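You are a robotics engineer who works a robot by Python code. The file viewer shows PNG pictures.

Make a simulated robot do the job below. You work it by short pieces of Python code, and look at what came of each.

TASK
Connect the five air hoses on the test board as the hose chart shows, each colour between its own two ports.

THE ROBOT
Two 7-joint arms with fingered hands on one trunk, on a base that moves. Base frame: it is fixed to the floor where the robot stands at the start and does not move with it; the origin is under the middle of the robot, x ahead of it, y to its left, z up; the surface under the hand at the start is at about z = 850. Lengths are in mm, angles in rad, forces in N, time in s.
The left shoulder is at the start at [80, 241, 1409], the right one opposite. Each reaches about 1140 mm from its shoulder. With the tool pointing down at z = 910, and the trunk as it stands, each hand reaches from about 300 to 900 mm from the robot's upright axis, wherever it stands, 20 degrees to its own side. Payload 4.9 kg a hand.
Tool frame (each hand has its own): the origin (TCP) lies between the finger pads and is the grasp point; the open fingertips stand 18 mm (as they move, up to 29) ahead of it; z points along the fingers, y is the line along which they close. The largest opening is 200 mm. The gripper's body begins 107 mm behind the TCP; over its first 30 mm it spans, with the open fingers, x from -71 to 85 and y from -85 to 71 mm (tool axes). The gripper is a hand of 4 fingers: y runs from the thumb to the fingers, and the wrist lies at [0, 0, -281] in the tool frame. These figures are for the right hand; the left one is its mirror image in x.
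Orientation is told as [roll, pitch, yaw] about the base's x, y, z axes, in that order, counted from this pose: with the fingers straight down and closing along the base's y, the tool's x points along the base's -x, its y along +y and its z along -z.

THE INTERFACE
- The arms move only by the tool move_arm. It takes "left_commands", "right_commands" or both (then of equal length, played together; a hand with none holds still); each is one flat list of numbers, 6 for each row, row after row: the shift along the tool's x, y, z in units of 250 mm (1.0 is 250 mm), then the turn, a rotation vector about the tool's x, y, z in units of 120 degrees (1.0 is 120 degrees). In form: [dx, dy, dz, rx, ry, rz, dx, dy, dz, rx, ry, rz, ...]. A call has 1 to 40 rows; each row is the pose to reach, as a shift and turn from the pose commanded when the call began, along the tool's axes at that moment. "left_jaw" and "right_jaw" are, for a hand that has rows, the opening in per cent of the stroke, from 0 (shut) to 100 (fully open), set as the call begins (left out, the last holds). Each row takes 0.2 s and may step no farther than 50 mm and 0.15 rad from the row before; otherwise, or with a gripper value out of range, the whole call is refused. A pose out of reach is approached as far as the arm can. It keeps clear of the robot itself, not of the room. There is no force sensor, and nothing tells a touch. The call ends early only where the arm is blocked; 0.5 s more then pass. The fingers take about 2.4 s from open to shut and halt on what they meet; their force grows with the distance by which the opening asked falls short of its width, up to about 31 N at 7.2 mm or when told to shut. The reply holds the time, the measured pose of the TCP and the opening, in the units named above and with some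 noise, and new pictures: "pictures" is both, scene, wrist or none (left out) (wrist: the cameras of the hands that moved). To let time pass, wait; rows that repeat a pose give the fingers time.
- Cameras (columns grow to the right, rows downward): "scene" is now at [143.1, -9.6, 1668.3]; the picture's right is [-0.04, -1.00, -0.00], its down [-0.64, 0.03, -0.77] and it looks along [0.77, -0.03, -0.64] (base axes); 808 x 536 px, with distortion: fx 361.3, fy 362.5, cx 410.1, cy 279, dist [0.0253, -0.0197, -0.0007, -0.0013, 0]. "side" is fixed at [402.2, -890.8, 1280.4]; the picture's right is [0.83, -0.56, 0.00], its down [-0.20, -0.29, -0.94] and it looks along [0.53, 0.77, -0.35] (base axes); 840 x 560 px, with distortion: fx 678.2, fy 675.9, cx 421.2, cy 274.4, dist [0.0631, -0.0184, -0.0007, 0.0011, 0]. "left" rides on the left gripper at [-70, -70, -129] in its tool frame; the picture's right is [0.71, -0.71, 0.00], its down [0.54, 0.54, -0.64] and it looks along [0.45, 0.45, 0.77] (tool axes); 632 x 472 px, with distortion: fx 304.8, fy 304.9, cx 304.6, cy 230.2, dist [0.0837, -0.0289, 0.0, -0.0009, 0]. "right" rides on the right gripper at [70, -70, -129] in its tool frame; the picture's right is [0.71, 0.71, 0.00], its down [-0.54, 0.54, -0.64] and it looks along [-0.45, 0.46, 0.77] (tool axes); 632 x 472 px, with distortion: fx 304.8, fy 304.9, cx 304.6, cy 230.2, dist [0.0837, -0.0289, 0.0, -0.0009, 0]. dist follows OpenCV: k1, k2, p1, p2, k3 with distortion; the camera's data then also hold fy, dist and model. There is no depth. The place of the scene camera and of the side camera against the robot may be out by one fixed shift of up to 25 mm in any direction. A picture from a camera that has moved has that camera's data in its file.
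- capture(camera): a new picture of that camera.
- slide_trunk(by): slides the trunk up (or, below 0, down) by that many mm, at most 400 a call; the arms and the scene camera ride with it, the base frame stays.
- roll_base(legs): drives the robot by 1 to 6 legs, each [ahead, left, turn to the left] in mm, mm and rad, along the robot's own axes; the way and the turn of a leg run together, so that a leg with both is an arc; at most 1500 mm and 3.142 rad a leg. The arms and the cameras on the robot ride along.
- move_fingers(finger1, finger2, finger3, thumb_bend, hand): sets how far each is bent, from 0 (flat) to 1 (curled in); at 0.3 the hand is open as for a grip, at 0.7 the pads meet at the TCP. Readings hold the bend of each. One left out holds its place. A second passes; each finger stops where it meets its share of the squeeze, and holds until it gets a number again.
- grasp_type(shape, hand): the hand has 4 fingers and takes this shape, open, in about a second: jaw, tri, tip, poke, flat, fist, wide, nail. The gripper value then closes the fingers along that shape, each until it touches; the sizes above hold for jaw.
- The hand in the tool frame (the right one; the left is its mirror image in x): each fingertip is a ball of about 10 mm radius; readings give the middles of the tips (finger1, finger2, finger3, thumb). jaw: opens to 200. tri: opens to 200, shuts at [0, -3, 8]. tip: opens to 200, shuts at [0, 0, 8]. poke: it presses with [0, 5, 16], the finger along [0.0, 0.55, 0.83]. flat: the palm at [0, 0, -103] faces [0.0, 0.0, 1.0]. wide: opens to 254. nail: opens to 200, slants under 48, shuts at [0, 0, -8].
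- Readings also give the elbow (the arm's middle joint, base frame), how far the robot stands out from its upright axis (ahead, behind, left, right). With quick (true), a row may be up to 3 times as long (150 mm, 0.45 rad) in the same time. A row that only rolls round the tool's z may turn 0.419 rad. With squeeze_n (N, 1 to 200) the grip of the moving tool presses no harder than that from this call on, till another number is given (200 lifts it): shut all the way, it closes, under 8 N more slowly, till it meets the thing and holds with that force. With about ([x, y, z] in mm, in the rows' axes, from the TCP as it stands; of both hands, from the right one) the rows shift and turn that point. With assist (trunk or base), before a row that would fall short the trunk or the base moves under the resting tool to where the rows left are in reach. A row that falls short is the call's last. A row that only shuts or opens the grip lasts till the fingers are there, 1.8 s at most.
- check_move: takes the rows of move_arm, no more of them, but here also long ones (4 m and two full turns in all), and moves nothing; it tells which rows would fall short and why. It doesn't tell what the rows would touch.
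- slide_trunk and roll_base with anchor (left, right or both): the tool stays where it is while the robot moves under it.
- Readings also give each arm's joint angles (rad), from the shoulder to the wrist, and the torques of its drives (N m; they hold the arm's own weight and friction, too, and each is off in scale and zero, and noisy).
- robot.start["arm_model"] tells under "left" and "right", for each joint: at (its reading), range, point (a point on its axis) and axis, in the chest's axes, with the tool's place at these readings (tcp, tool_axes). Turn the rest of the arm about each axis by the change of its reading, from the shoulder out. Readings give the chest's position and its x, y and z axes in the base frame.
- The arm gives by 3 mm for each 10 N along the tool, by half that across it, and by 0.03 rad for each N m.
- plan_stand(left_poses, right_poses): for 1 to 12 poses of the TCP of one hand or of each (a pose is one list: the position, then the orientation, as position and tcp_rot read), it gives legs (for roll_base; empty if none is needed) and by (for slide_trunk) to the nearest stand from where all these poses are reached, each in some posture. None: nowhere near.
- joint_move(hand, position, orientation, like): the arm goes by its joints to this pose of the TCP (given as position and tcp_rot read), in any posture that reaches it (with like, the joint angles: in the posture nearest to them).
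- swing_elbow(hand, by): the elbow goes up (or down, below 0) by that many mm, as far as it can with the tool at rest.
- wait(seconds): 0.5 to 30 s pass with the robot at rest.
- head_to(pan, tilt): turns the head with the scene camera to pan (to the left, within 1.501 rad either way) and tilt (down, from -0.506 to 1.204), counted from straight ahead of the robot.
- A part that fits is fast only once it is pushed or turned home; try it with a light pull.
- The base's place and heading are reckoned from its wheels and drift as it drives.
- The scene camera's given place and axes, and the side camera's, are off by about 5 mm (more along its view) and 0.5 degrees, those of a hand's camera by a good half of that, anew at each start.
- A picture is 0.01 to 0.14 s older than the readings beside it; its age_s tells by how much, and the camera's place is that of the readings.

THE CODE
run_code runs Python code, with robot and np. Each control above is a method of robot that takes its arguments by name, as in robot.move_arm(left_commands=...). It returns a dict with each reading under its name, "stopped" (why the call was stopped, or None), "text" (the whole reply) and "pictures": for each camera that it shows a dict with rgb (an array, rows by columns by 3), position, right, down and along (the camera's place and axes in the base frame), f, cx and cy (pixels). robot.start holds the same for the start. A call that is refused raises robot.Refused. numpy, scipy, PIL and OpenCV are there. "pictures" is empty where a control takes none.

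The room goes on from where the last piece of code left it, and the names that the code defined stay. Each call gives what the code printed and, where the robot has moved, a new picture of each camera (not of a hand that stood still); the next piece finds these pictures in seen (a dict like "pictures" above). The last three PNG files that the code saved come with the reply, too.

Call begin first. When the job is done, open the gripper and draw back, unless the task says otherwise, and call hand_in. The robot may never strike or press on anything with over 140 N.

Request:
begin()

```text
The code runs in /workdir/runs/start0.
clock: 0.0
left_position: [494.1, 57.1, 1201.7]
left_tcp_rot: [0.001, 0.001, 0.0]
left_gripper_width: 199.7
left_shape: jaw
left_bend: [0.3, 0.3, 0.3, 0.3]
left_fingertips: [[-109.9, 0.0, 7.9], [0.3, 109.9, 8.7], [110.1, -0.2, 8.4], [0.1, -110.4, 7.9]]
left_joint angles: [-1.381, 1.314, 1.213, 2.231, -1.576, -2.007, 0.766]
left_joint torques: [-0.11, 25.47, -11.49, -0.37, -0.17, -0.11, 0.03]
left_elbow: [202.3, -181.8, 1308.5]
right_position: [562.5, -379.8, 1229.0]
right_tcp_rot: [0.001, 0.004, 0.0]
right_gripper_width: 199.9
right_shape: jaw
right_bend: [0.3, 0.3, 0.3, 0.3]
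right_fingertips: [[108.5, -0.2, 8.5], [0.7, 109.1, 8.2], [-108.6, -0.2, 8.3], [0.0, -110.1, 7.9]]
right_joint angles: [1.175, 1.37, -1.176, 2.082, 1.58, -2.012, -0.702]
right_joint torques: [-2.01, 40.11, 12.26, 3.81, 0.18, -0.18, -0.25]
right_elbow: [285.8, -631.1, 1333.1]
trunk travel left (down, up): [-427.0, 413.0]
robot x, y, heading: [1.1, 2.0, -0.001]
stands out: [683.0, 300.0, 328.0, 728.0]
chest position: [5.1, -4.8, 1408.7]
chest axes: [[1.0, 0.0, -0.0035], [0.0, 1.0, 0.0031], [0.0035, -0.0031, 1.0]]
head pan, tilt: [-0.042, 0.689]
at 0 s; pictures: scene, right, left, side
```

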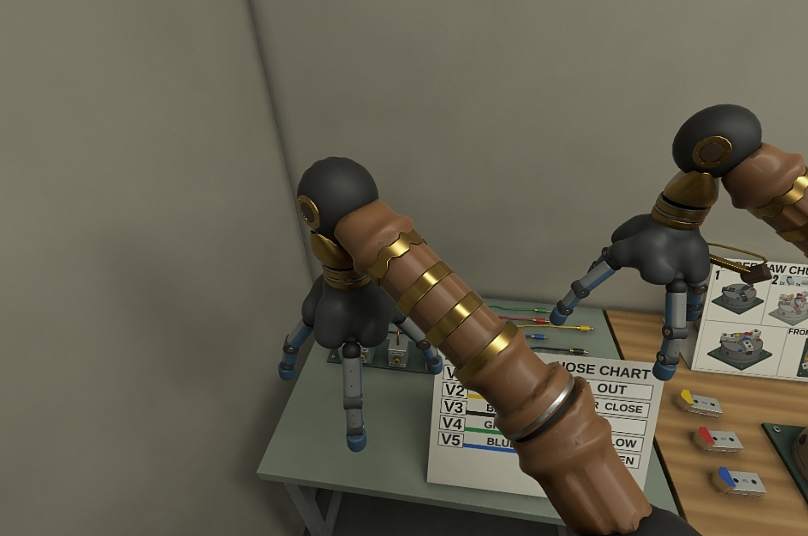

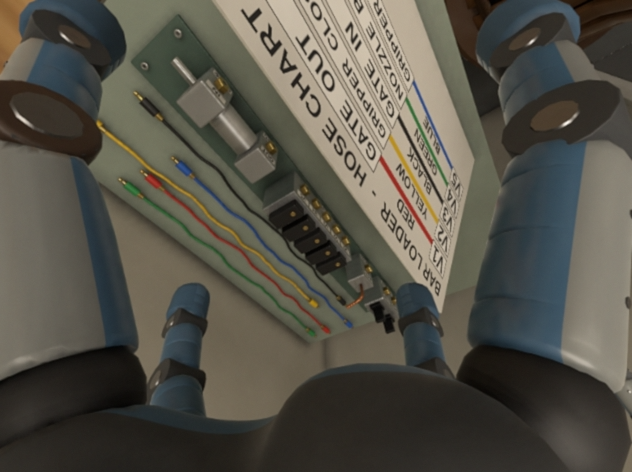

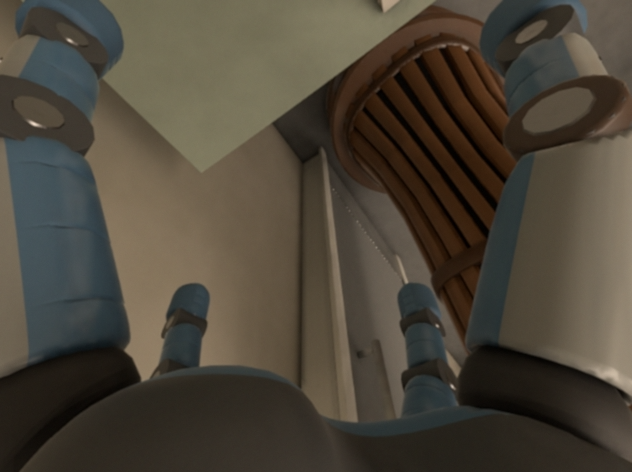

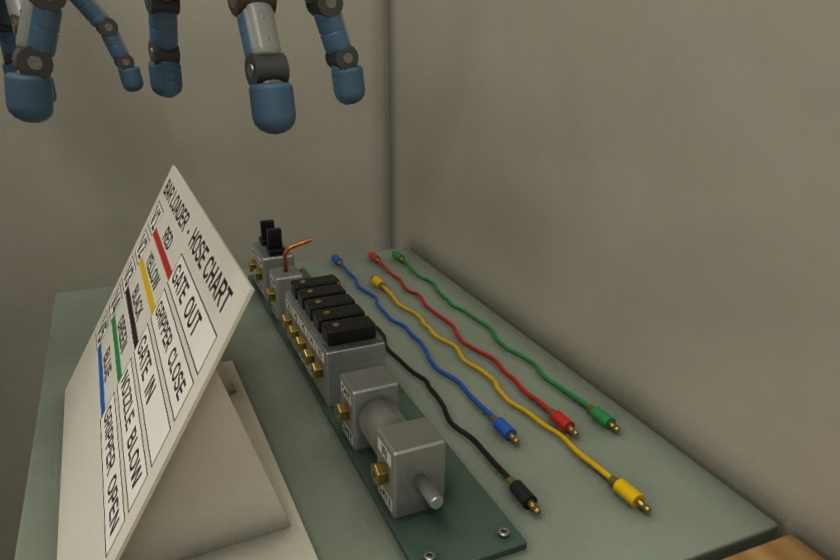

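```python
import json, cv2
from PIL import Image
s=robot.start
for k,v in s.items():
    if k=='pictures':
        for c,p in v.items():
            print(c,{kk:(vv if kk!='rgb' else vv.shape) for kk,vv in p.items()})
    elif k!='text': print(k,v)
import os; print(os.listdir('.'))
```

```text
stopped None
clock 0.0
left_position [494.1, 57.1, 1201.7]
left_tcp_rot [0.001, 0.001, 0.0]
left_gripper_width 199.7
left_shape jaw
left_bend [0.3, 0.3, 0.3, 0.3]
left_fingertips [[-109.9, 0.0, 7.9], [0.3, 109.9, 8.7], [110.1, -0.2, 8.4], [0.1, -110.4, 7.9]]
left_joint angles [-1.381, 1.314, 1.213, 2.231, -1.576, -2.007, 0.766]
left_joint torques [-0.11, 25.47, -11.49, -0.37, -0.17, -0.11, 0.03]
left_elbow [202.3, -181.8, 1308.5]
right_position [562.5, -379.8, 1229.0]
right_tcp_rot [0.001, 0.004, 0.0]
right_gripper_width 199.9
right_shape jaw
right_bend [0.3, 0.3, 0.3, 0.3]
right_fingertips [[108.5, -0.2, 8.5], [0.7, 109.1, 8.2], [-108.6, -0.2, 8.3], [0.0, -110.1, 7.9]]
right_joint angles [1.175, 1.37, -1.176, 2.082, 1.58, -2.012, -0.702]
right_joint torques [-2.01, 40.11, 12.26, 3.81, 0.18, -0.18, -0.25]
right_elbow [285.8, -631.1, 1333.1]
trunk travel left (down, up) [-427.0, 413.0]
robot x, y, heading [1.1, 2.0, -0.001]
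stands out [683.0, 300.0, 328.0, 728.0]
chest position [5.1, -4.8, 1408.7]
chest axes [[1.0, 0.0, -0.0035], [0.0, 1.0, 0.0031], [0.0035, -0.0031, 1.0]]
head pan, tilt [-0.042, 0.689]
scene {'position': array([ 143.1,   -9.6, 1668.3]), 'right': array([-0.0424, -0.9991, -0.0029]), 'down': array([-0.6377,  0.0293, -0.7698]), 'along': array([ 0.7692, -0.0308, -0.6383]), 'f': 361.3, 'cx': 410.1, 'cy': 279.0, 'fy': 362.5, 'dist': array([ 0.0253, -0.0197, -0.0007, -0.0013,  0.    ]), 'model': 'radial', 'age_s': 0.036, 'rgb': (536, 808, 3)}
right {'position': array([ 493.7, -449.6, 1355.5]), 'right': array([-0.7065,  0.7077,  0.0011]), 'down': array([0.5438, 0.5418, 0.6409]), 'along': array([ 0.453 ,  0.4534, -0.7676]), 'f': 304.8, 'cx': 304.6, 'cy': 230.2, 'fy': 304.9, 'dist': array([ 0.0837, -0.0289,  0.    , -0.0009,  0.    ]), 'model': 'radial', 'age_s': 0.049, 'rgb': (472, 632, 3)}
left {'position': array([ 564. ,  -14.2, 1331.9]), 'right': array([-7.074e-01, -7.068e-01, -2.000e-04]), 'down': array([-0.5399,  0.5401,  0.6456]), 'along': array([-0.4562,  0.4567, -0.7638]), 'f': 304.8, 'cx': 304.6, 'cy': 230.2, 'fy': 304.9, 'dist': array([ 0.0837, -0.0289,  0.    , -0.0009,  0.    ]), 'model': 'radial', 'age_s': 0.041, 'rgb': (472, 632, 3)}
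side {'position': array([ 402.2, -890.8, 1280.4]), 'right': array([ 0.8258, -0.5639,  0.    ]), 'down': array([-0.1981, -0.2902, -0.9362]), 'along': array([ 0.528 ,  0.7732, -0.3514]), 'f': 678.2, 'cx': 421.2, 'cy': 274.4, 'fy': 675.9, 'dist': array([ 0.0631, -0.0184, -0.0007,  0.0011,  0.    ]), 'model': 'radial', 'age_s': 0.078, 'rgb': (560, 840, 3)}
arm_model {'left': {'at': [-1.3809, 1.31458, 1.21265, 2.23105, -1.57603, -2.00765, 0.76637], 'range': [[-1.8675, 1.8675], [-1.15192, 2.16421], [-2.56563, 2.56563], [0.03491, 2.56563], [-2.86234, 2.86234], [-2.00713, 2.00713], [-3.00197, 3.00197]], 'point': [[74.7, 245.6, 110.0], [75.1, 245.3, -0.3], [99.7, 117.7, -33.9], [195.9, -176.2, -97.9], [308.3, -118.5, -41.4], [484.1, 65.3, 77.4], [484.5, 65.0, 7.4]], 'axis': [[-0.0035, 0.0031, 1.0], [-0.982, -0.1888, -0.0028], [-0.1835, 0.9508, 0.2498], [-0.3025, -0.2964, 0.9059], [-0.6262, -0.6547, -0.4233], [0.7201, -0.6938, 0.0078], [-0.0058, 0.0052, 1.0]], 'slides': [False, False, False, False, False, False, False], 'tcp': [485.7, 63.9, -203.3], 'tool_axes': [[-1.0, 0.0004, -0.0058], [0.0004, 1.0, -0.0052], [0.0058, -0.0052, -1.0]]}, 'right': {'at': [1.17443, 1.37026, -1.17548, 2.08305, 1.57987, -2.01219, -0.70092], 'range': [[-1.8675, 1.8675], [-1.15192, 2.16421], [-2.56563, 2.56563], [0.03491, 2.56563], [-2.86234, 2.86234], [-2.00713, 2.00713], [-3.00197, 3.00197]], 'point': [[74.7, -236.3, 111.5], [75.1, -236.6, 1.1], [125.9, -358.0, -25.0], [281.0, -629.3, -70.4], [389.3, -564.5, -13.4], [552.3, -369.9, 106.3], [552.7, -370.3, 36.3]], 'axis': [[0.0035, -0.0031, -1.0], [-0.9225, -0.386, -0.002], [0.379, -0.9046, -0.1952], [-0.2874, -0.3155, 0.9044], [0.581, 0.6932, 0.4265], [0.7641, -0.6451, 0.0076], [0.0054, -0.0055, -1.0]], 'slides': [False, False, False, False, False, False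, False], 'tcp': [553.9, -371.5, -174.4], 'tool_axes': [[-1.0, 0.0001, -0.0054], [0.0002, 1.0, -0.0055], [0.0054, -0.0055, -1.0]]}}
['now.json', '.link', '.new', '.mark', '.shown', 'printed.txt', 'pics']
at 0 s; pictures: none, as the robot has not moved
```

```python
from scipy.spatial.transform import Rotation as Rot
import time
np.set_printoptions(precision=3,suppress=True,linewidth=160)
R0=np.diag([-1.,1.,-1.])
def rpy2R(r): return Rot.from_euler('xyz',r).as_matrix()@R0
def R2rpy(R): return Rot.from_matrix(R@R0.T).as_euler('xyz')
def save(img,name,crop=None,sc=1,grid=0):
    a=img['rgb'] if isinstance(img,dict) else img
    a=np.asarray(a).astype(np.uint8)
    x0=y0=0
    if crop is not None:
        x0,y0,x1,y1=[int(v) for v in crop]; x0=max(x0,0);y0=max(y0,0); a=a[y0:y1,x0:x1]
    a=cv2.resize(a,None,fx=sc,fy=sc,interpolation=cv2.INTER_CUBIC)
    a=np.ascontiguousarray(a)
    if grid:
        h,w=a.shape[:2]
        for x in range((x0//grid+1)*grid,int(x0+w/sc),grid):
            X=int((x-x0+.5)*sc); cv2.line(a,(X,0),(X,8),(255,255,0),1); cv2.putText(a,str(x),(X-12,20),0,0.4,(255,255,0),1)
        for y in range((y0//grid+1)*grid,int(y0+h/sc),grid):
            Y=int((y-y0+.5)*sc); cv2.line(a,(0,Y),(8,Y),(255,255,0),1); cv2.putText(a,str(y),(10,Y+4),0,0.4,(255,255,0),1)
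    Image.fromarray(a).save(name)
def K(p): return np.array([[p['f'],0,p['cx']],[0,p.get('fy',p['f']),p['cy']],[0,0,1.]])
def camR(p): return np.array([p['right'],p['down'],p['along']],float).T
def ray(p,uv):
    n=cv2.undistortPoints(np.array([[uv]],float),K(p),np.array(p['dist'],float))[0,0]
    d=camR(p)@np.array([n[0],n[1],1.]); return np.array(p['position'],float),d/np.linalg.norm(d)
def onz(p,uv,z):
    o,d=ray(p,uv); return o+d*(z-o[2])/d[2]
def proj(p,X):
    X=np.atleast_2d(np.array(X,float)); Xc=(X-p['position'])@camR(p)
    uv,_=cv2.projectPoints(Xc,np.zeros(3),np.zeros(3),K(p),np.array(p['dist'],float)); return uv[:,0].squeeze()
def tri(obs):
    A=np.zeros((3,3));b=np.zeros(3);rs=[]
    for p,uv in obs:
        o,d=ray(p,uv);M=np.eye(3)-np.outer(d,d);A+=M;b+=M@o;rs.append((o,M))
    X=np.linalg.solve(A,b); return X,[round(float(np.linalg.norm(M@(X-o))),1) for o,M in rs]
P0=s['pictures']
save(P0['right'],'a.png',(80,0,480,360),3,20)
save(P0['side'],'b.png',(220,200,700,560),2.5,20)
save(P0['scene'],'c.png',(250,280,700,520),3,20)
print(open('now.json').read()[:1500]); print(os.listdir('pics'))
```

```text
{"scene": "pics/001_scene", "right": "pics/001_right", "left": "pics/001_left", "side": "pics/001_side"}
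['001_scene.png', '001_right.png', '000_scene.png', '000_left.json', '001_right.json', '000_left.png', '000_scene.json', '001_side.png', '001_side.json', '000_right.png', '001_left.png', '001_left.json', '000_side.json', '001_scene.json', '000_right.json', '000_side.png']
at 0 s; pictures: a.png, b.png, c.png
```

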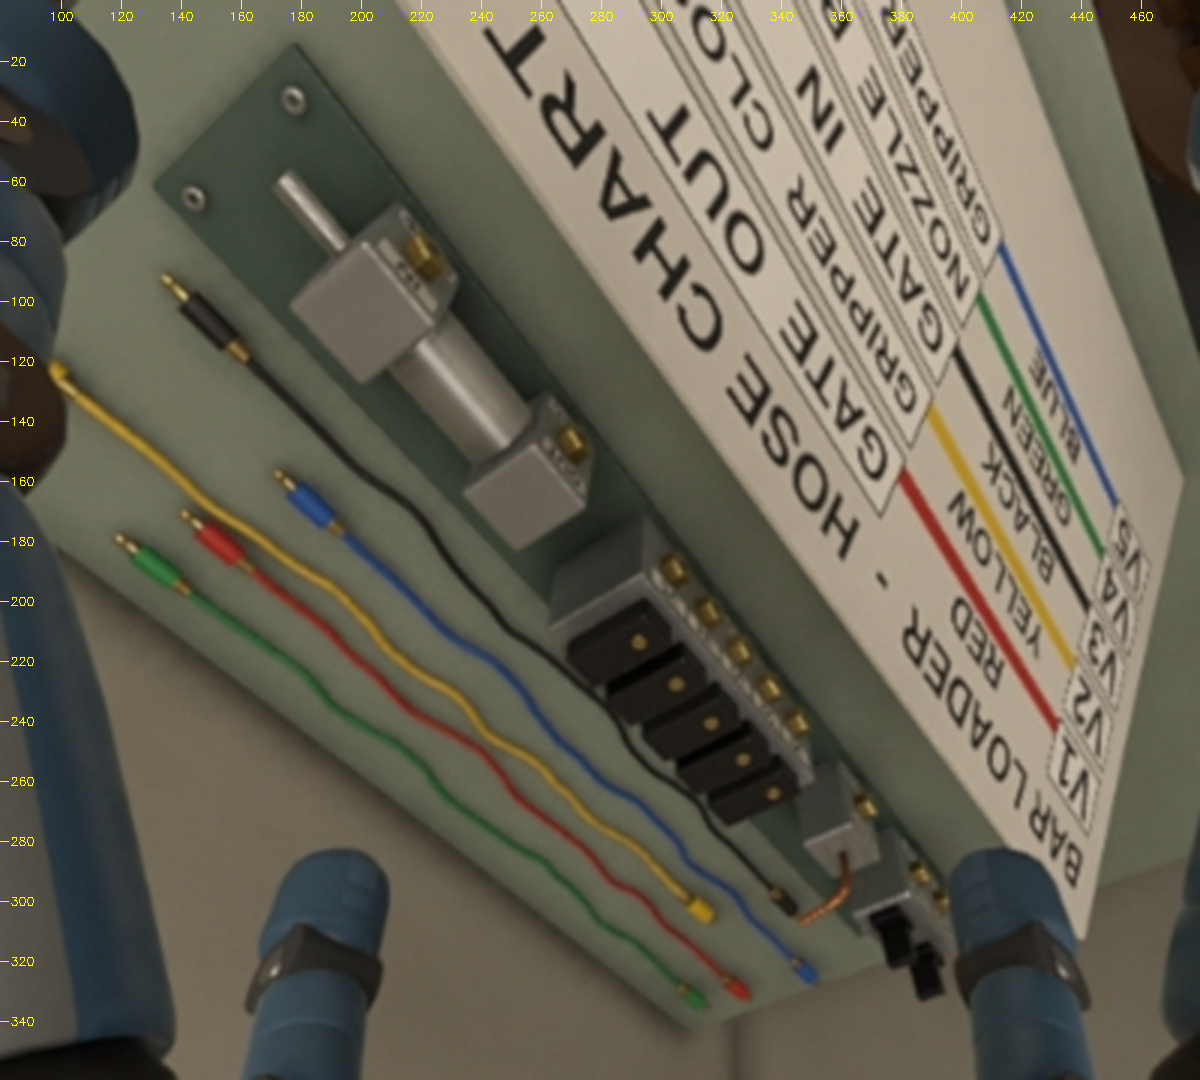

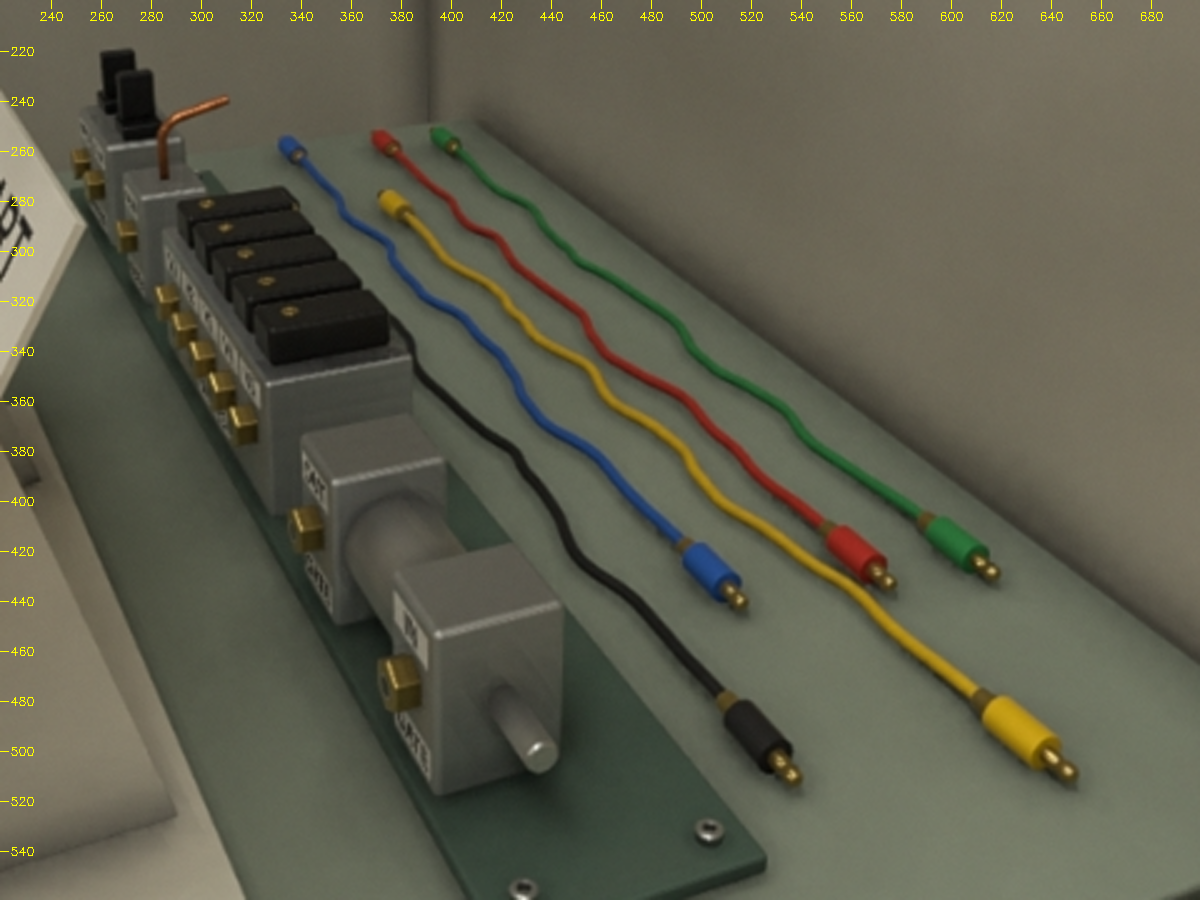

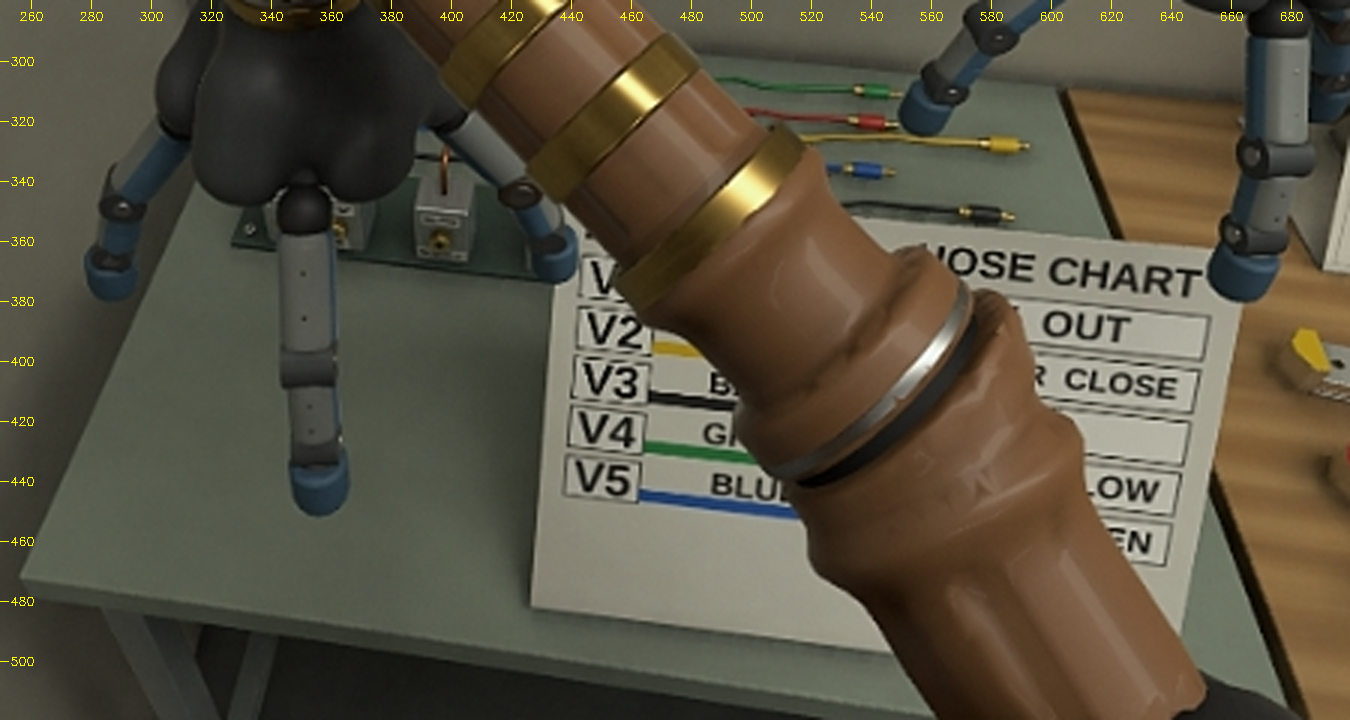

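```python
def c2(x,y,x0,y0,sc): return (x0+x/sc-.5+.5/sc,y0+y/sc-.5+.5/sc)
A=lambda x,y:c2(x,y,80,0,3); B=lambda x,y:c2(x,y,220,200,2.5)
pr,ps=P0['right'],P0['side']
pts={'blk tip':(A(166,279),B(794,778)),'blue tip':(A(279,475),B(741,603)),'red tip':(A(185,515),B(889,583)),'grn tip':(A(120,539),B(992,574)),
'screw1':(A(193,198),B(709,830)),'screw2':(A(293,99),B(523,888)),'rod':(A(286,178),B(540,755)),'IN':(A(425,255),B(398,685)),'OUT':(A(573,443),B(305,530)),
'V5':(A(675,568),B(243,425)),'V1':(A(798,721),B(166,303)),'noz':(A(867,805),B(126,236)),'g1':(A(920,874),B(93,185)),'g2':(A(941,902),B(80,163)),
'blueL':(A(803,969),B(291,150)),'redL':(A(738,989),B(386,143)),'grnL':(A(693,997),B(444,140)),'yelL':(A(701,908),B(394,204)),'tabcorner':(A(690,1032),B(470,120)),
'chartTL':(A(1084,938),(173.5,165)),'nozzletip':(A(802,921),B(228,100))}
for k,(a,b) in pts.items(): print(k,*tri([(pr,a),(ps,b)]))
sc=P0['scene']
print('chart TR',tri([(sc,(665,362)),(ps,(253,291))]))
for n,uv in {'chartBL':(427,481),'table FL':(257,471),'table BR':(603,309),'tab right':(683,520)}.items(): print(n,onz(sc,uv,850))
```

```text
blk tip [ 778.824 -527.76   854.812] [0.4, 0.4]
blue tip [ 835.964 -435.061  855.628] [0.6, 0.6]
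red tip [ 898.82  -460.311  856.208] [0.7, 0.7]
grn tip [ 942.617 -479.511  855.323] [0.6, 0.6]
screw1 [ 732.19  -534.29   858.975] [0.2, 0.2]
screw2 [ 662.205 -521.278  860.268] [0.0, 0.0]
rod [ 679.915 -504.429  893.902] [1.0, 1.0]
IN [ 660.94  -444.534  894.013] [0.4, 0.4]
OUT [ 680.194 -337.894  897.142] [0.7, 0.7]
V5 [ 695.797 -246.92   900.534] [0.0, 0.0]
V1 [ 719.786 -107.656  904.317] [0.6, 0.6]
noz [735.677 -14.801 907.774] [0.2, 0.2]
g1 [751.143  70.848 910.182] [1.4, 1.4]
g2 [757.068 105.722 913.398] [1.9, 1.9]
blueL [924.958 145.469 876.956] [0.2, 0.2]
redL [997.235 136.55  869.933] [1.2, 1.2]
grnL [1034.025  114.032  871.717] [0.9, 0.9]
yelL [936.17   23.124 870.965] [1.4, 1.4]
tabcorner [1092.788  169.516  860.805] [1.5, 1.5]
chartTL [ 603.934  -99.393 1124.838] [0.3, 0.3]
nozzletip [797.081 -27.687 982.174] [1.6, 1.6]
chart TR (array([ 541.689, -497.72 , 1118.658]), [1.3, 1.3])
chartBL [460.696 -56.795 850.   ]
table FL [497.817 307.795 850.   ]
table BR [ 950.367 -660.99   850.   ]
tab right [ 366.149 -553.503  850.   ]
at 0 s; pictures: none, as the robot has not moved
```

```python
r1=robot.head_to(pan=0.9,tilt=0.7); H1=r1['pictures']['scene']
r2=robot.head_to(pan=-0.8,tilt=0.7); H2=r2['pictures']['scene']
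r3=robot.head_to(pan=0.0,tilt=1.15); H3=r3['pictures']['scene']
save(H1,'a.png',None,1.3,50);save(H2,'b.png',None,1.3,50);save(H3,'c.png',None,1.3,50)
r=robot.head_to(pan=-0.15,tilt=0.8)
print(r['text'])
print(tri([(sc,(289,200)),(ps,(390,100))]))
```

```text
clock: 6.5
left_position: [494.1, 57.1, 1201.5]
left_tcp_rot: [0.001, 0.001, 0.0]
left_gripper_width: 199.7
left_shape: jaw
left_bend: [0.3, 0.3, 0.3, 0.3]
left_fingertips: [[-109.9, 0.0, 7.9], [0.3, 109.9, 8.7], [110.1, -0.2, 8.4], [0.1, -110.4, 7.9]]
left_joint angles: [-1.381, 1.314, 1.213, 2.231, -1.576, -2.007, 0.766]
left_joint torques: [-1.56, 24.98, -10.96, -1.49, -0.14, -0.22, 0.06]
left_elbow: [199.7, -180.1, 1308.9]
right_position: [562.9, -380.1, 1228.9]
right_tcp_rot: [0.003, 0.004, 0.0]
right_gripper_width: 199.9
right_shape: jaw
right_bend: [0.3, 0.3, 0.3, 0.3]
right_fingertips: [[108.5, -0.2, 8.5], [0.7, 109.1, 8.2], [-108.6, -0.2, 8.3], [0.0, -110.1, 7.9]]
right_joint angles: [1.175, 1.37, -1.176, 2.08, 1.58, -2.012, -0.703]
right_joint torques: [-1.85, 40.23, 12.14, 3.84, 0.15, -0.16, -0.27]
right_elbow: [285.8, -631.1, 1333.1]
trunk travel left (down, up): [-427.0, 413.0]
robot x, y, heading: [1.1, 2.0, -0.001]
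stands out: [683.0, 300.0, 328.0, 728.0]
chest position: [5.1, -4.8, 1408.7]
chest axes: [[1.0, 0.0, -0.0035], [0.0, 1.0, 0.0031], [0.0035, -0.0031, 1.0]]
head pan, tilt: [-0.148, 0.799]
(array([1160.111,  321.247, 1136.162]), [11.8, 11.8])
at 7 s; pictures: scene, side, a.png, b.png, c.png
```

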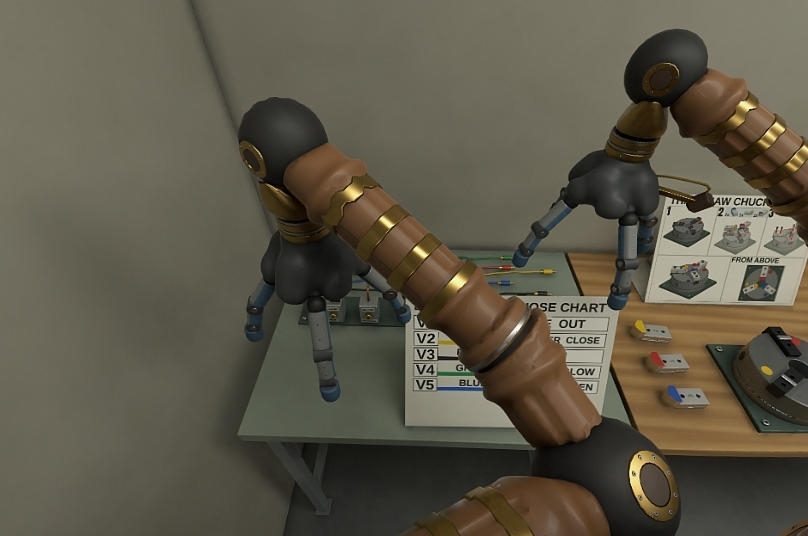

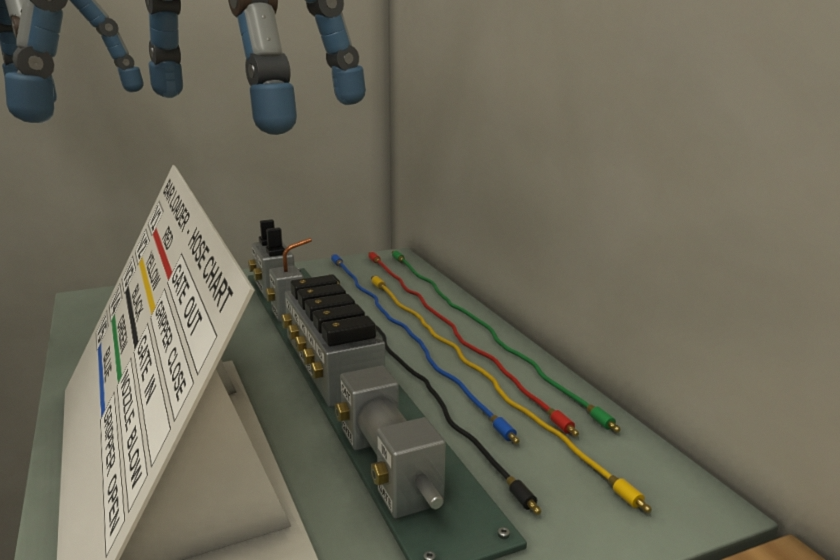

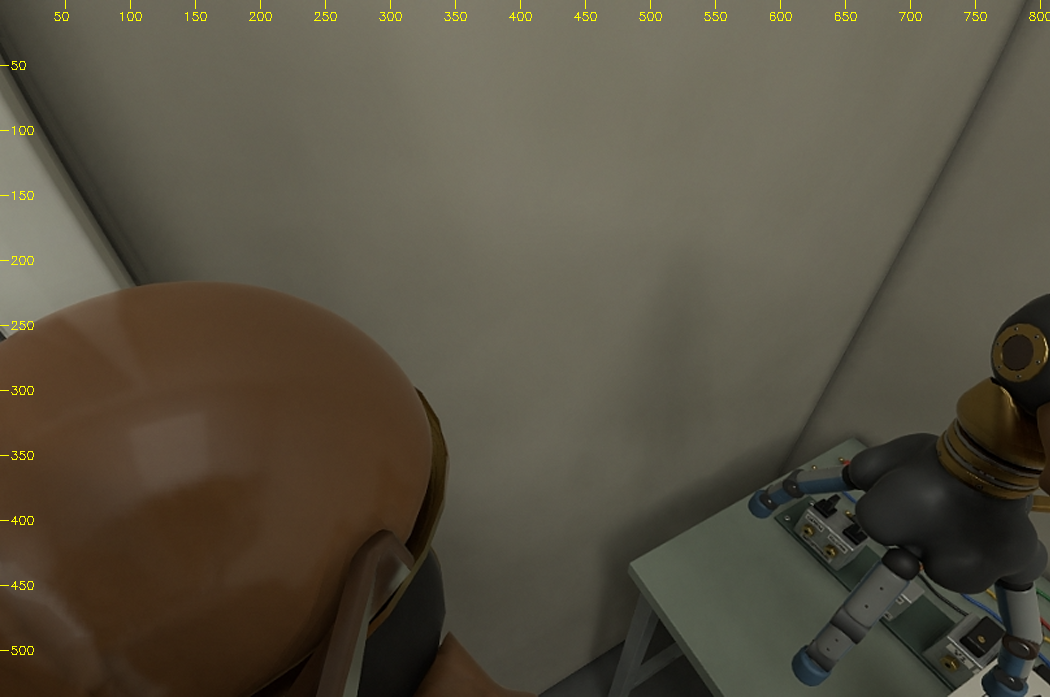

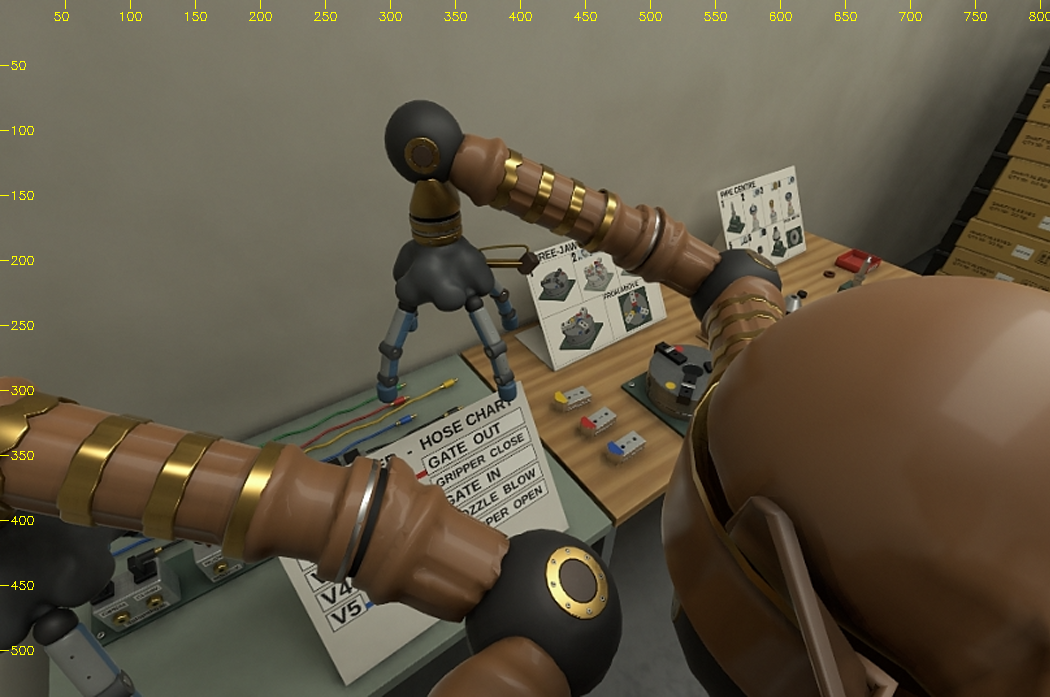

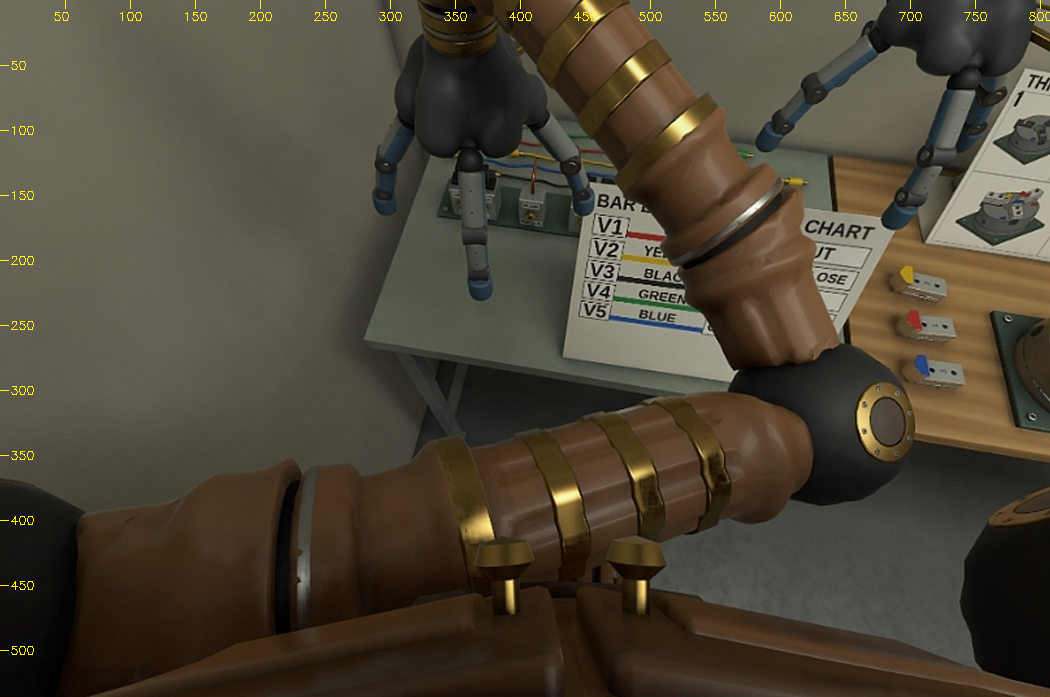

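```python
ST={}
def upd(r):
    ST.update({k:v for k,v in r.items() if k not in('pictures',)})
    if r.get('stopped'): print('STOPPED:',r['stopped'])
    return r
upd(r)
def pose(h): return np.array(ST[h+'_position'],float),rpy2R(ST[h+'_tcp_rot'])
def rows_for(p0,R0_,wps,step=30,astep=0.12):
    rows=[];pp,Rp=p0,R0_
    for p,R in wps:
        p=np.array(p,float)
        rv=Rot.from_matrix(Rp.T@R).as_rotvec()
        n=max(1,int(np.ceil(max(np.linalg.norm(p-pp)/step,np.linalg.norm(rv)/astep))))
        for i in range(1,n+1):
            q=pp+(p-pp)*i/n;Q=Rp@Rot.from_rotvec(rv*i/n).as_matrix()
            rows.append((q,Q))
        pp,Rp=p,R
    return rows
def enc(p0,R0_,rows):
    o=[]
    for q,Q in rows:
        o+=list(R0_.T@(q-p0)/250)+list(Rot.from_matrix(R0_.T@Q).as_rotvec()/np.radians(120))
    return [float(x) for x in o]
def brief(h):
    print(h,'p',ST[h+'_position'],'rpy',ST[h+'_tcp_rot'],'w',ST[h+'_gripper_width'],'q',ST[h+'_joint angles'],'elb',ST[h+'_elbow'],'t',ST['clock'])
r=upd(robot.grasp_type(shape='tip',hand='right')); print(r['right_bend'],r['right_fingertips'],r['right_gripper_width'])
Z=[0.]*6
for j in (30,7):
    r=upd(robot.move_arm(right_commands=Z,right_jaw=j)); print(r['right_bend'],r['right_fingertips'],r['right_gripper_width'])
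r=upd(robot.head_to(pan=-0.6,tilt=0.7))
```

```text
[0.0, 0.3, 0.0, 0.3] [[145.1, -0.1, -12.4], [0.7, 109.1, 8.2], [-144.6, 0.7, -11.5], [0.0, -110.1, 7.9]] 199.9
[0.0, 0.58, 0.0, 0.58] [[145.0, -0.3, -13.5], [0.1, 38.7, 8.4], [-146.0, 0.6, -13.1], [0.5, -39.9, 7.9]] 60.3
[0.0, 0.68, 0.0, 0.67] [[145.0, -0.3, -13.5], [0.7, 15.8, 8.0], [-146.0, 0.6, -13.1], [0.0, -17.2, 8.1]] 13.2
at 15 s; pictures: scene, right, side
```

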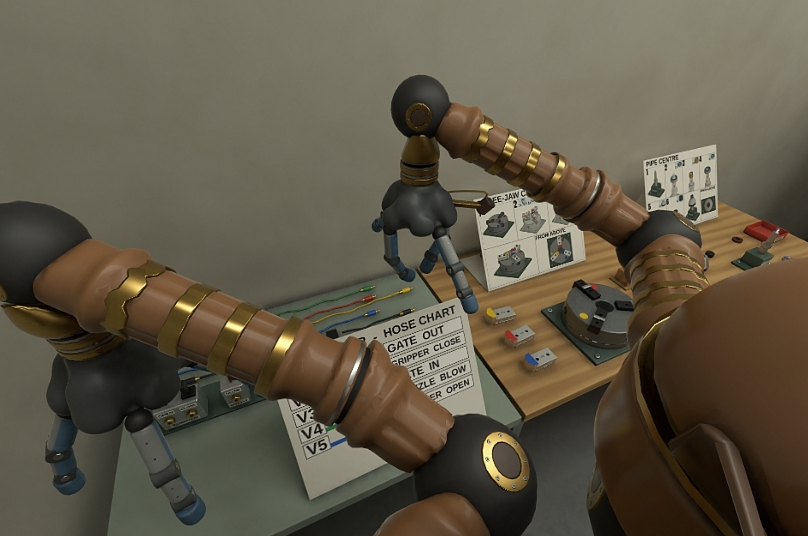

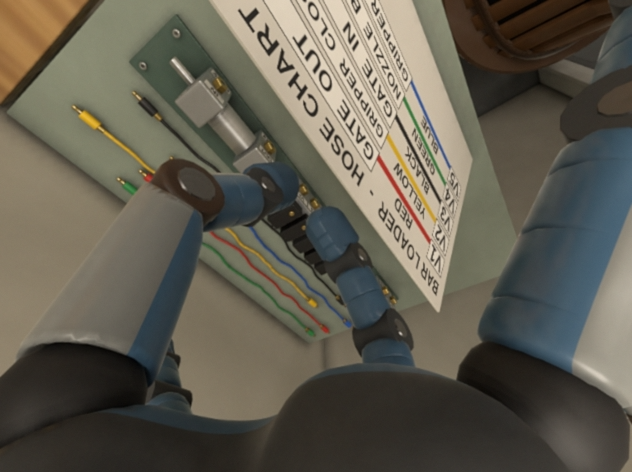

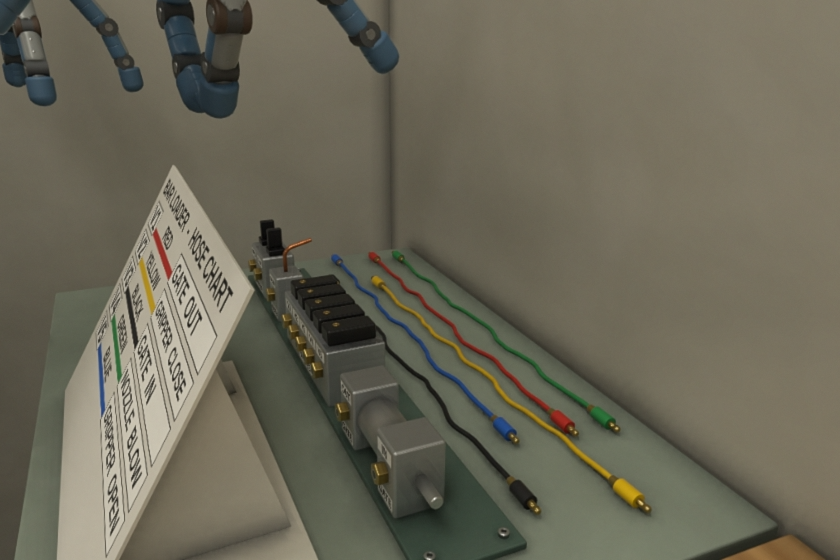

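```python
def fing(h,**k):
    r=upd(robot.move_fingers(hand=h,**k)); print(k,'->',r[h+'_bend'],r[h+'_fingertips'],r[h+'_gripper_width'],r[h+'_shape']); return r
def cap(c): 
    r=robot.capture(camera=c); return r['pictures'][c]
fing('right',finger2=0.4,thumb_bend=0.4)
for b in (0.5,0.7,0.8,0.9,1.0): fing('right',finger1=b)
a=cap('right')
fing('right',finger3=1.0); fing('right',finger3=1.0)
b=cap('right')
fing('right',finger2=0.67,thumb_bend=0.67)
save(np.hstack([a['rgb'],b['rgb']]),'a.png')
```

```text
{'finger2': 0.4, 'thumb_bend': 0.4} -> [0.0, 0.54, 0.0, 0.45] [[145.0, -0.3, -13.5], [-0.1, 47.9, 10.5], [-146.0, 0.6, -13.1], [0.6, -77.5, 9.6]] 151.5 fingers
{'finger1': 0.5} -> [0.37, 0.4, 0.0, 0.4] [[90.9, 0.4, 12.8], [-0.4, 83.6, 7.7], [-146.0, 0.6, -13.1], [-0.1, -84.8, 8.5]] 109.4 fingers
{'finger1': 0.7} -> [0.52, 0.4, 0.0, 0.38] [[47.8, -0.2, 16.9], [-0.4, 83.6, 7.7], [-146.0, 0.6, -13.1], [-0.1, -84.2, 8.0]] 81.8 fingers
{'finger1': 0.8} -> [0.79, 0.4, 0.0, 0.41] [[-7.6, 0.3, -7.2], [-0.4, 83.6, 7.7], [-146.0, 0.6, -13.1], [0.4, -84.1, 8.2]] 71.9 fingers
{'finger1': 0.9} -> [0.9, 0.4, 0.0, 0.41] [[-21.9, 0.0, -31.5], [-0.4, 83.6, 7.7], [-146.0, 0.6, -13.1], [0.4, -84.1, 8.2]] 81.9 fingers
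{'finger1': 1.0} -> [0.99, 0.4, 0.0, 0.41] [[-26.5, -0.1, -55.8], [-0.4, 83.6, 7.7], [-146.0, 0.6, -13.1], [0.4, -84.1, 8.2]] 94.6 fingers
{'finger3': 1.0} -> [1.0, 0.4, 0.36, 0.41] [[-25.5, 0.2, -56.8], [-0.4, 83.6, 7.7], [-93.4, -0.4, 13.0], [0.4, -84.1, 8.2]] 95.3 fingers
{'finger3': 1.0} -> [1.0, 0.4, 0.63, 0.41] [[-25.5, 0.2, -56.8], [-0.4, 83.6, 7.7], [-29.7, -0.3, 5.3], [0.4, -84.1, 8.2]] 95.3 fingers
{'finger2': 0.67, 'thumb_bend': 0.67} -> [1.0, 0.53, 0.88, 0.67] [[-25.9, -0.1, -60.5], [-0.6, 49.5, 14.6], [15.4, 0.0, -29.1], [0.4, -19.3, 9.2]] 62.0 fingers
at 26 s; pictures: scene, right, side, a.png
```

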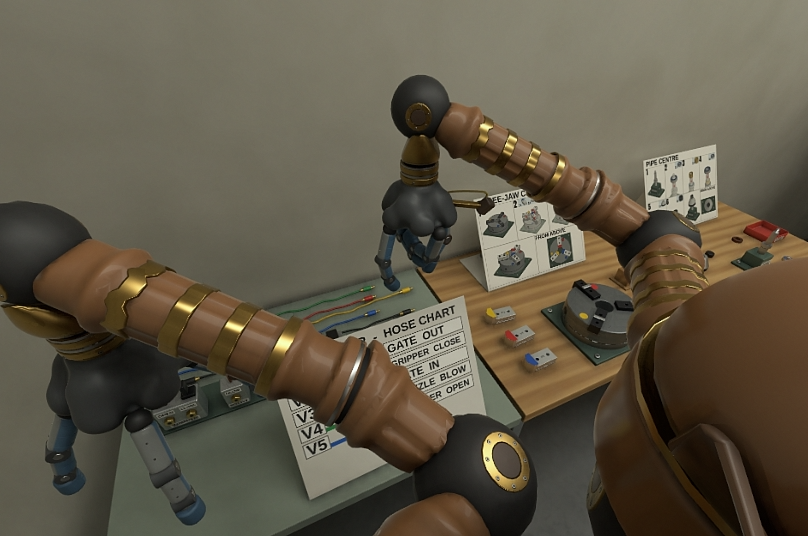

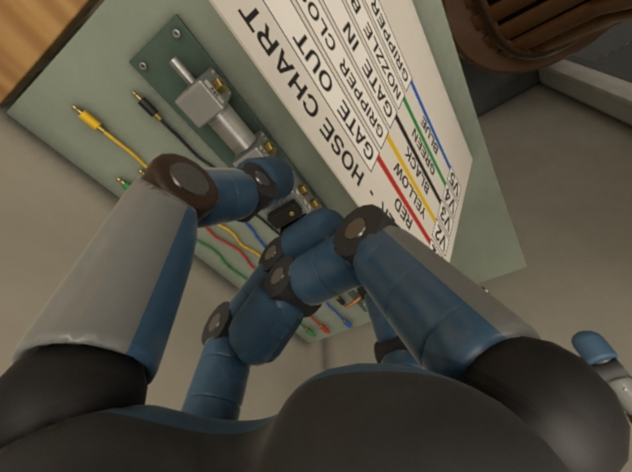

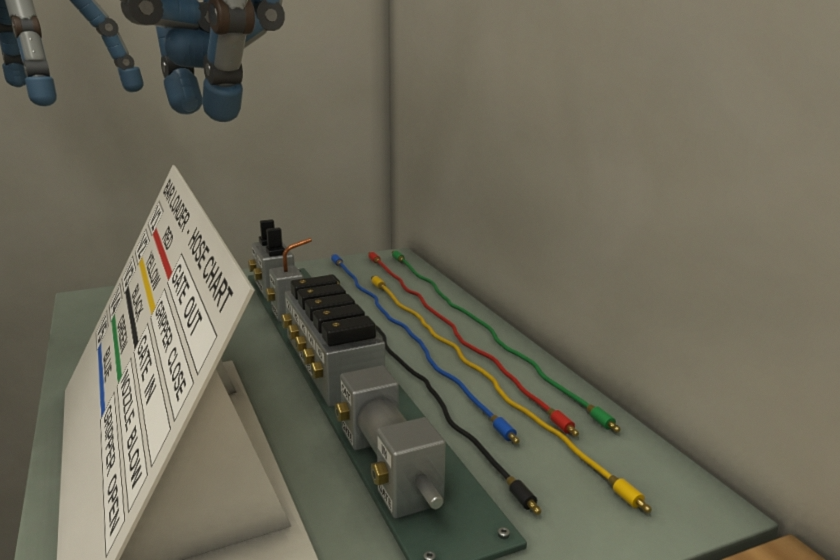

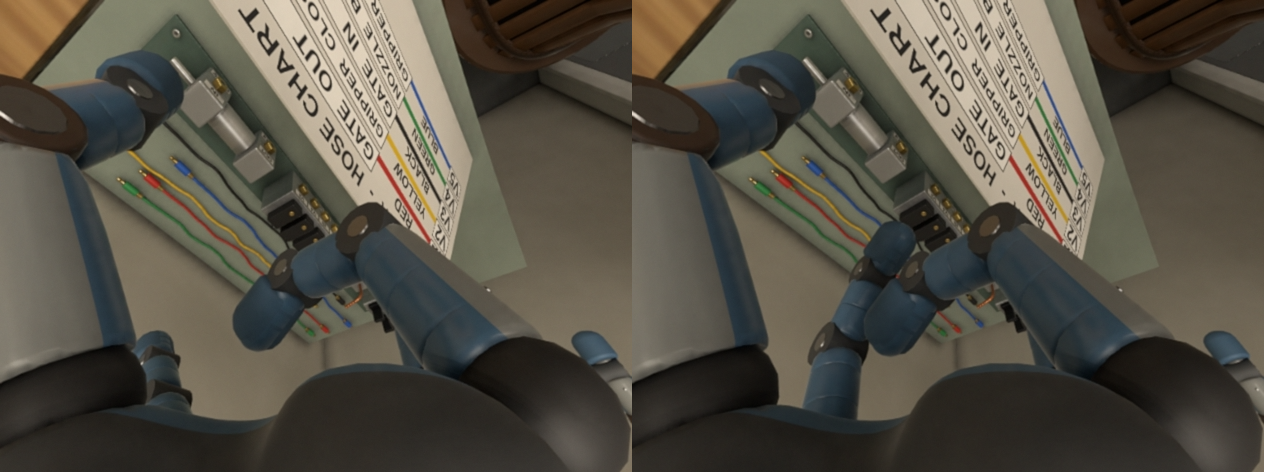

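```python
r=upd(robot.wait(seconds=1.5)); print(r['right_bend'],r['right_fingertips'])
a=cap('right'); b=cap('side')
save(np.hstack([a['rgb'],cv2.resize(b['rgb'][0:157,110:320],(632,472),interpolation=cv2.INTER_CUBIC)]),'a.png')
r=upd(robot.head_to(pan=-0.6,tilt=1.2)); H4=r['pictures']['scene']
r=upd(robot.head_to(pan=-1.45,tilt=1.0)); H5=r['pictures']['scene']
save(H4,'b.png')
r=upd(robot.grasp_type(shape='wide',hand='right'))
```

```text
[1.0, 0.67, 0.88, 0.68] [[-26.2, -0.2, -60.9], [-0.5, 18.0, 8.0], [15.4, 0.2, -32.1], [0.3, -13.2, 4.9]]
at 31 s; pictures: scene, right, side, a.png, b.png
```

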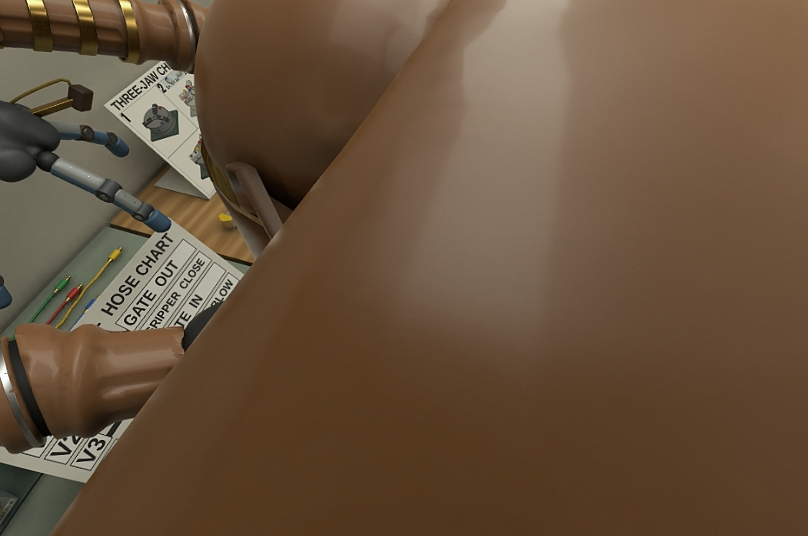

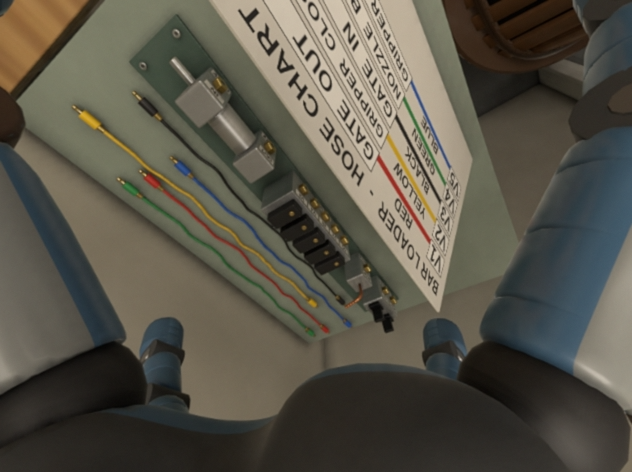

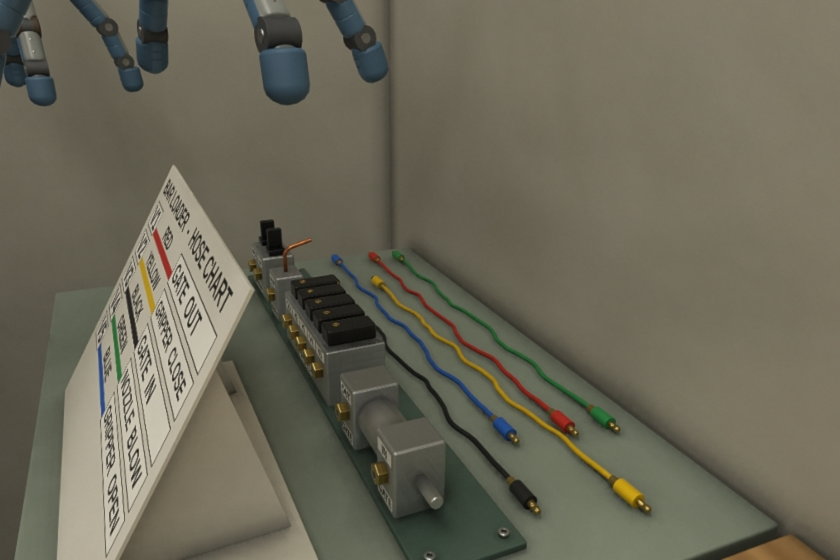

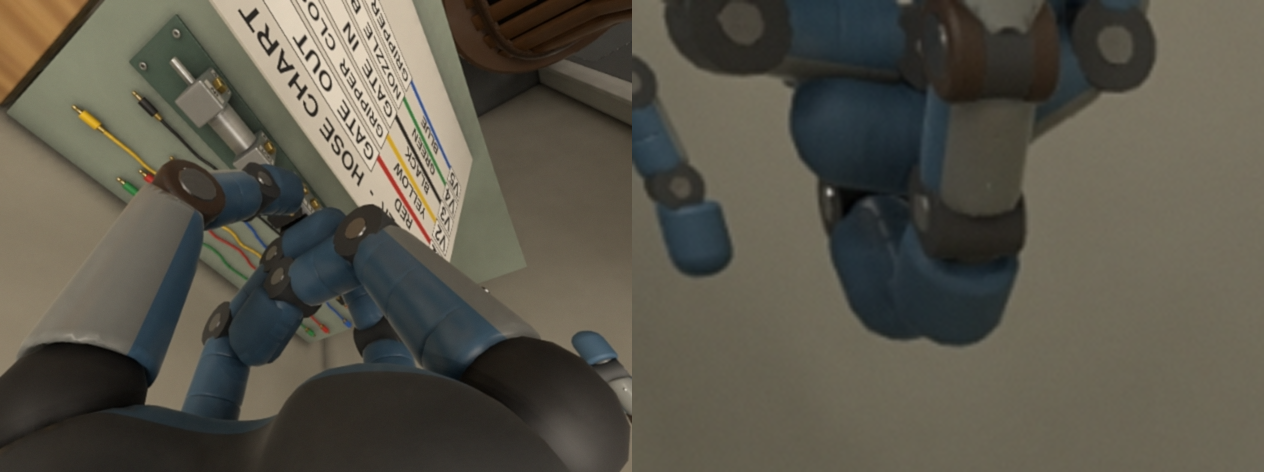

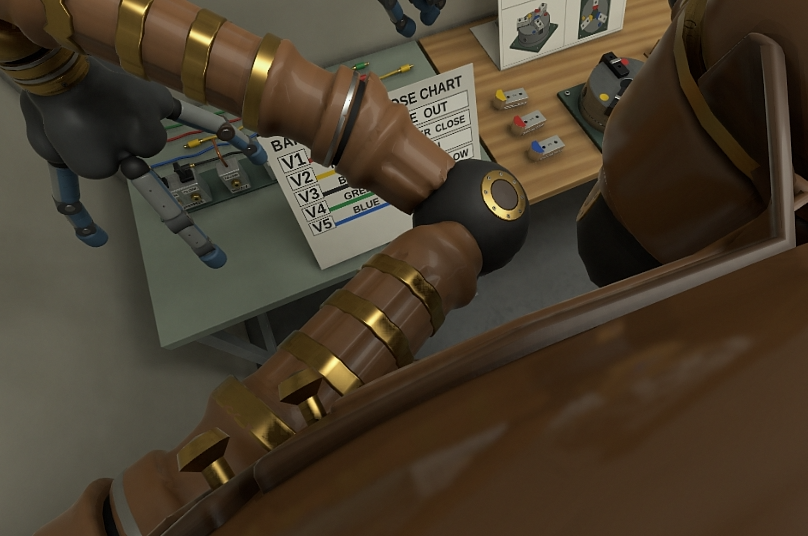

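```python
CMD={}
def sync(h): CMD[h]=pose(h)
sync('left');sync('right')
def mv(h,wps,step=30,astep=0.12,jaw=None,hold=0,**kw):
    if isinstance(wps,tuple): wps=[wps]
    p0,Ra=CMD[h]
    rows=rows_for(p0,Ra,wps,step,astep); rows+=[rows[-1]]*hold
    while rows:
        ch,rows=rows[:40],rows[40:]
        p0,Ra=CMD[h]
        a={h+'_commands':enc(p0,Ra,ch)}
        if jaw is not None: a[h+'_jaw']=jaw
        r=upd(robot.move_arm(**a,**kw))
        CMD[h]=ch[-1]
        p,R=pose(h)
        e=np.linalg.norm(p-ch[-1][0]); ea=np.linalg.norm(Rot.from_matrix(R.T@ch[-1][1]).as_rotvec())
        if r['stopped'] or e>12 or ea>0.1:
            print('!! short',round(e,1),round(ea,3),r['text'][-400:]); sync(h); return False
    return True
def chk(h,wps,step=100,astep=0.4):
    if isinstance(wps,tuple): wps=[wps]
    p0,Ra=CMD[h]
    r=robot.check_move(**{h+'_commands':enc(p0,Ra,rows_for(p0,Ra,wps,step,astep))}); print(r['text'])
    return r
upd(robot.head_to(pan=0.0,tilt=0.8))
mv('right',(np.array([480,-430,1260.]),rpy2R([0,0,np.radians(90)]))); brief('right')
```

```text
right p [480.6, -429.4, 1258.1] rpy [-0.006, -0.002, 1.572] w 253.5 q [1.484, 1.658, -1.279, 2.225, 1.815, -1.742, -2.37] elb [159.6, -678.9, 1459.9] t 36.6
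at 37 s; pictures: scene, right, side
```

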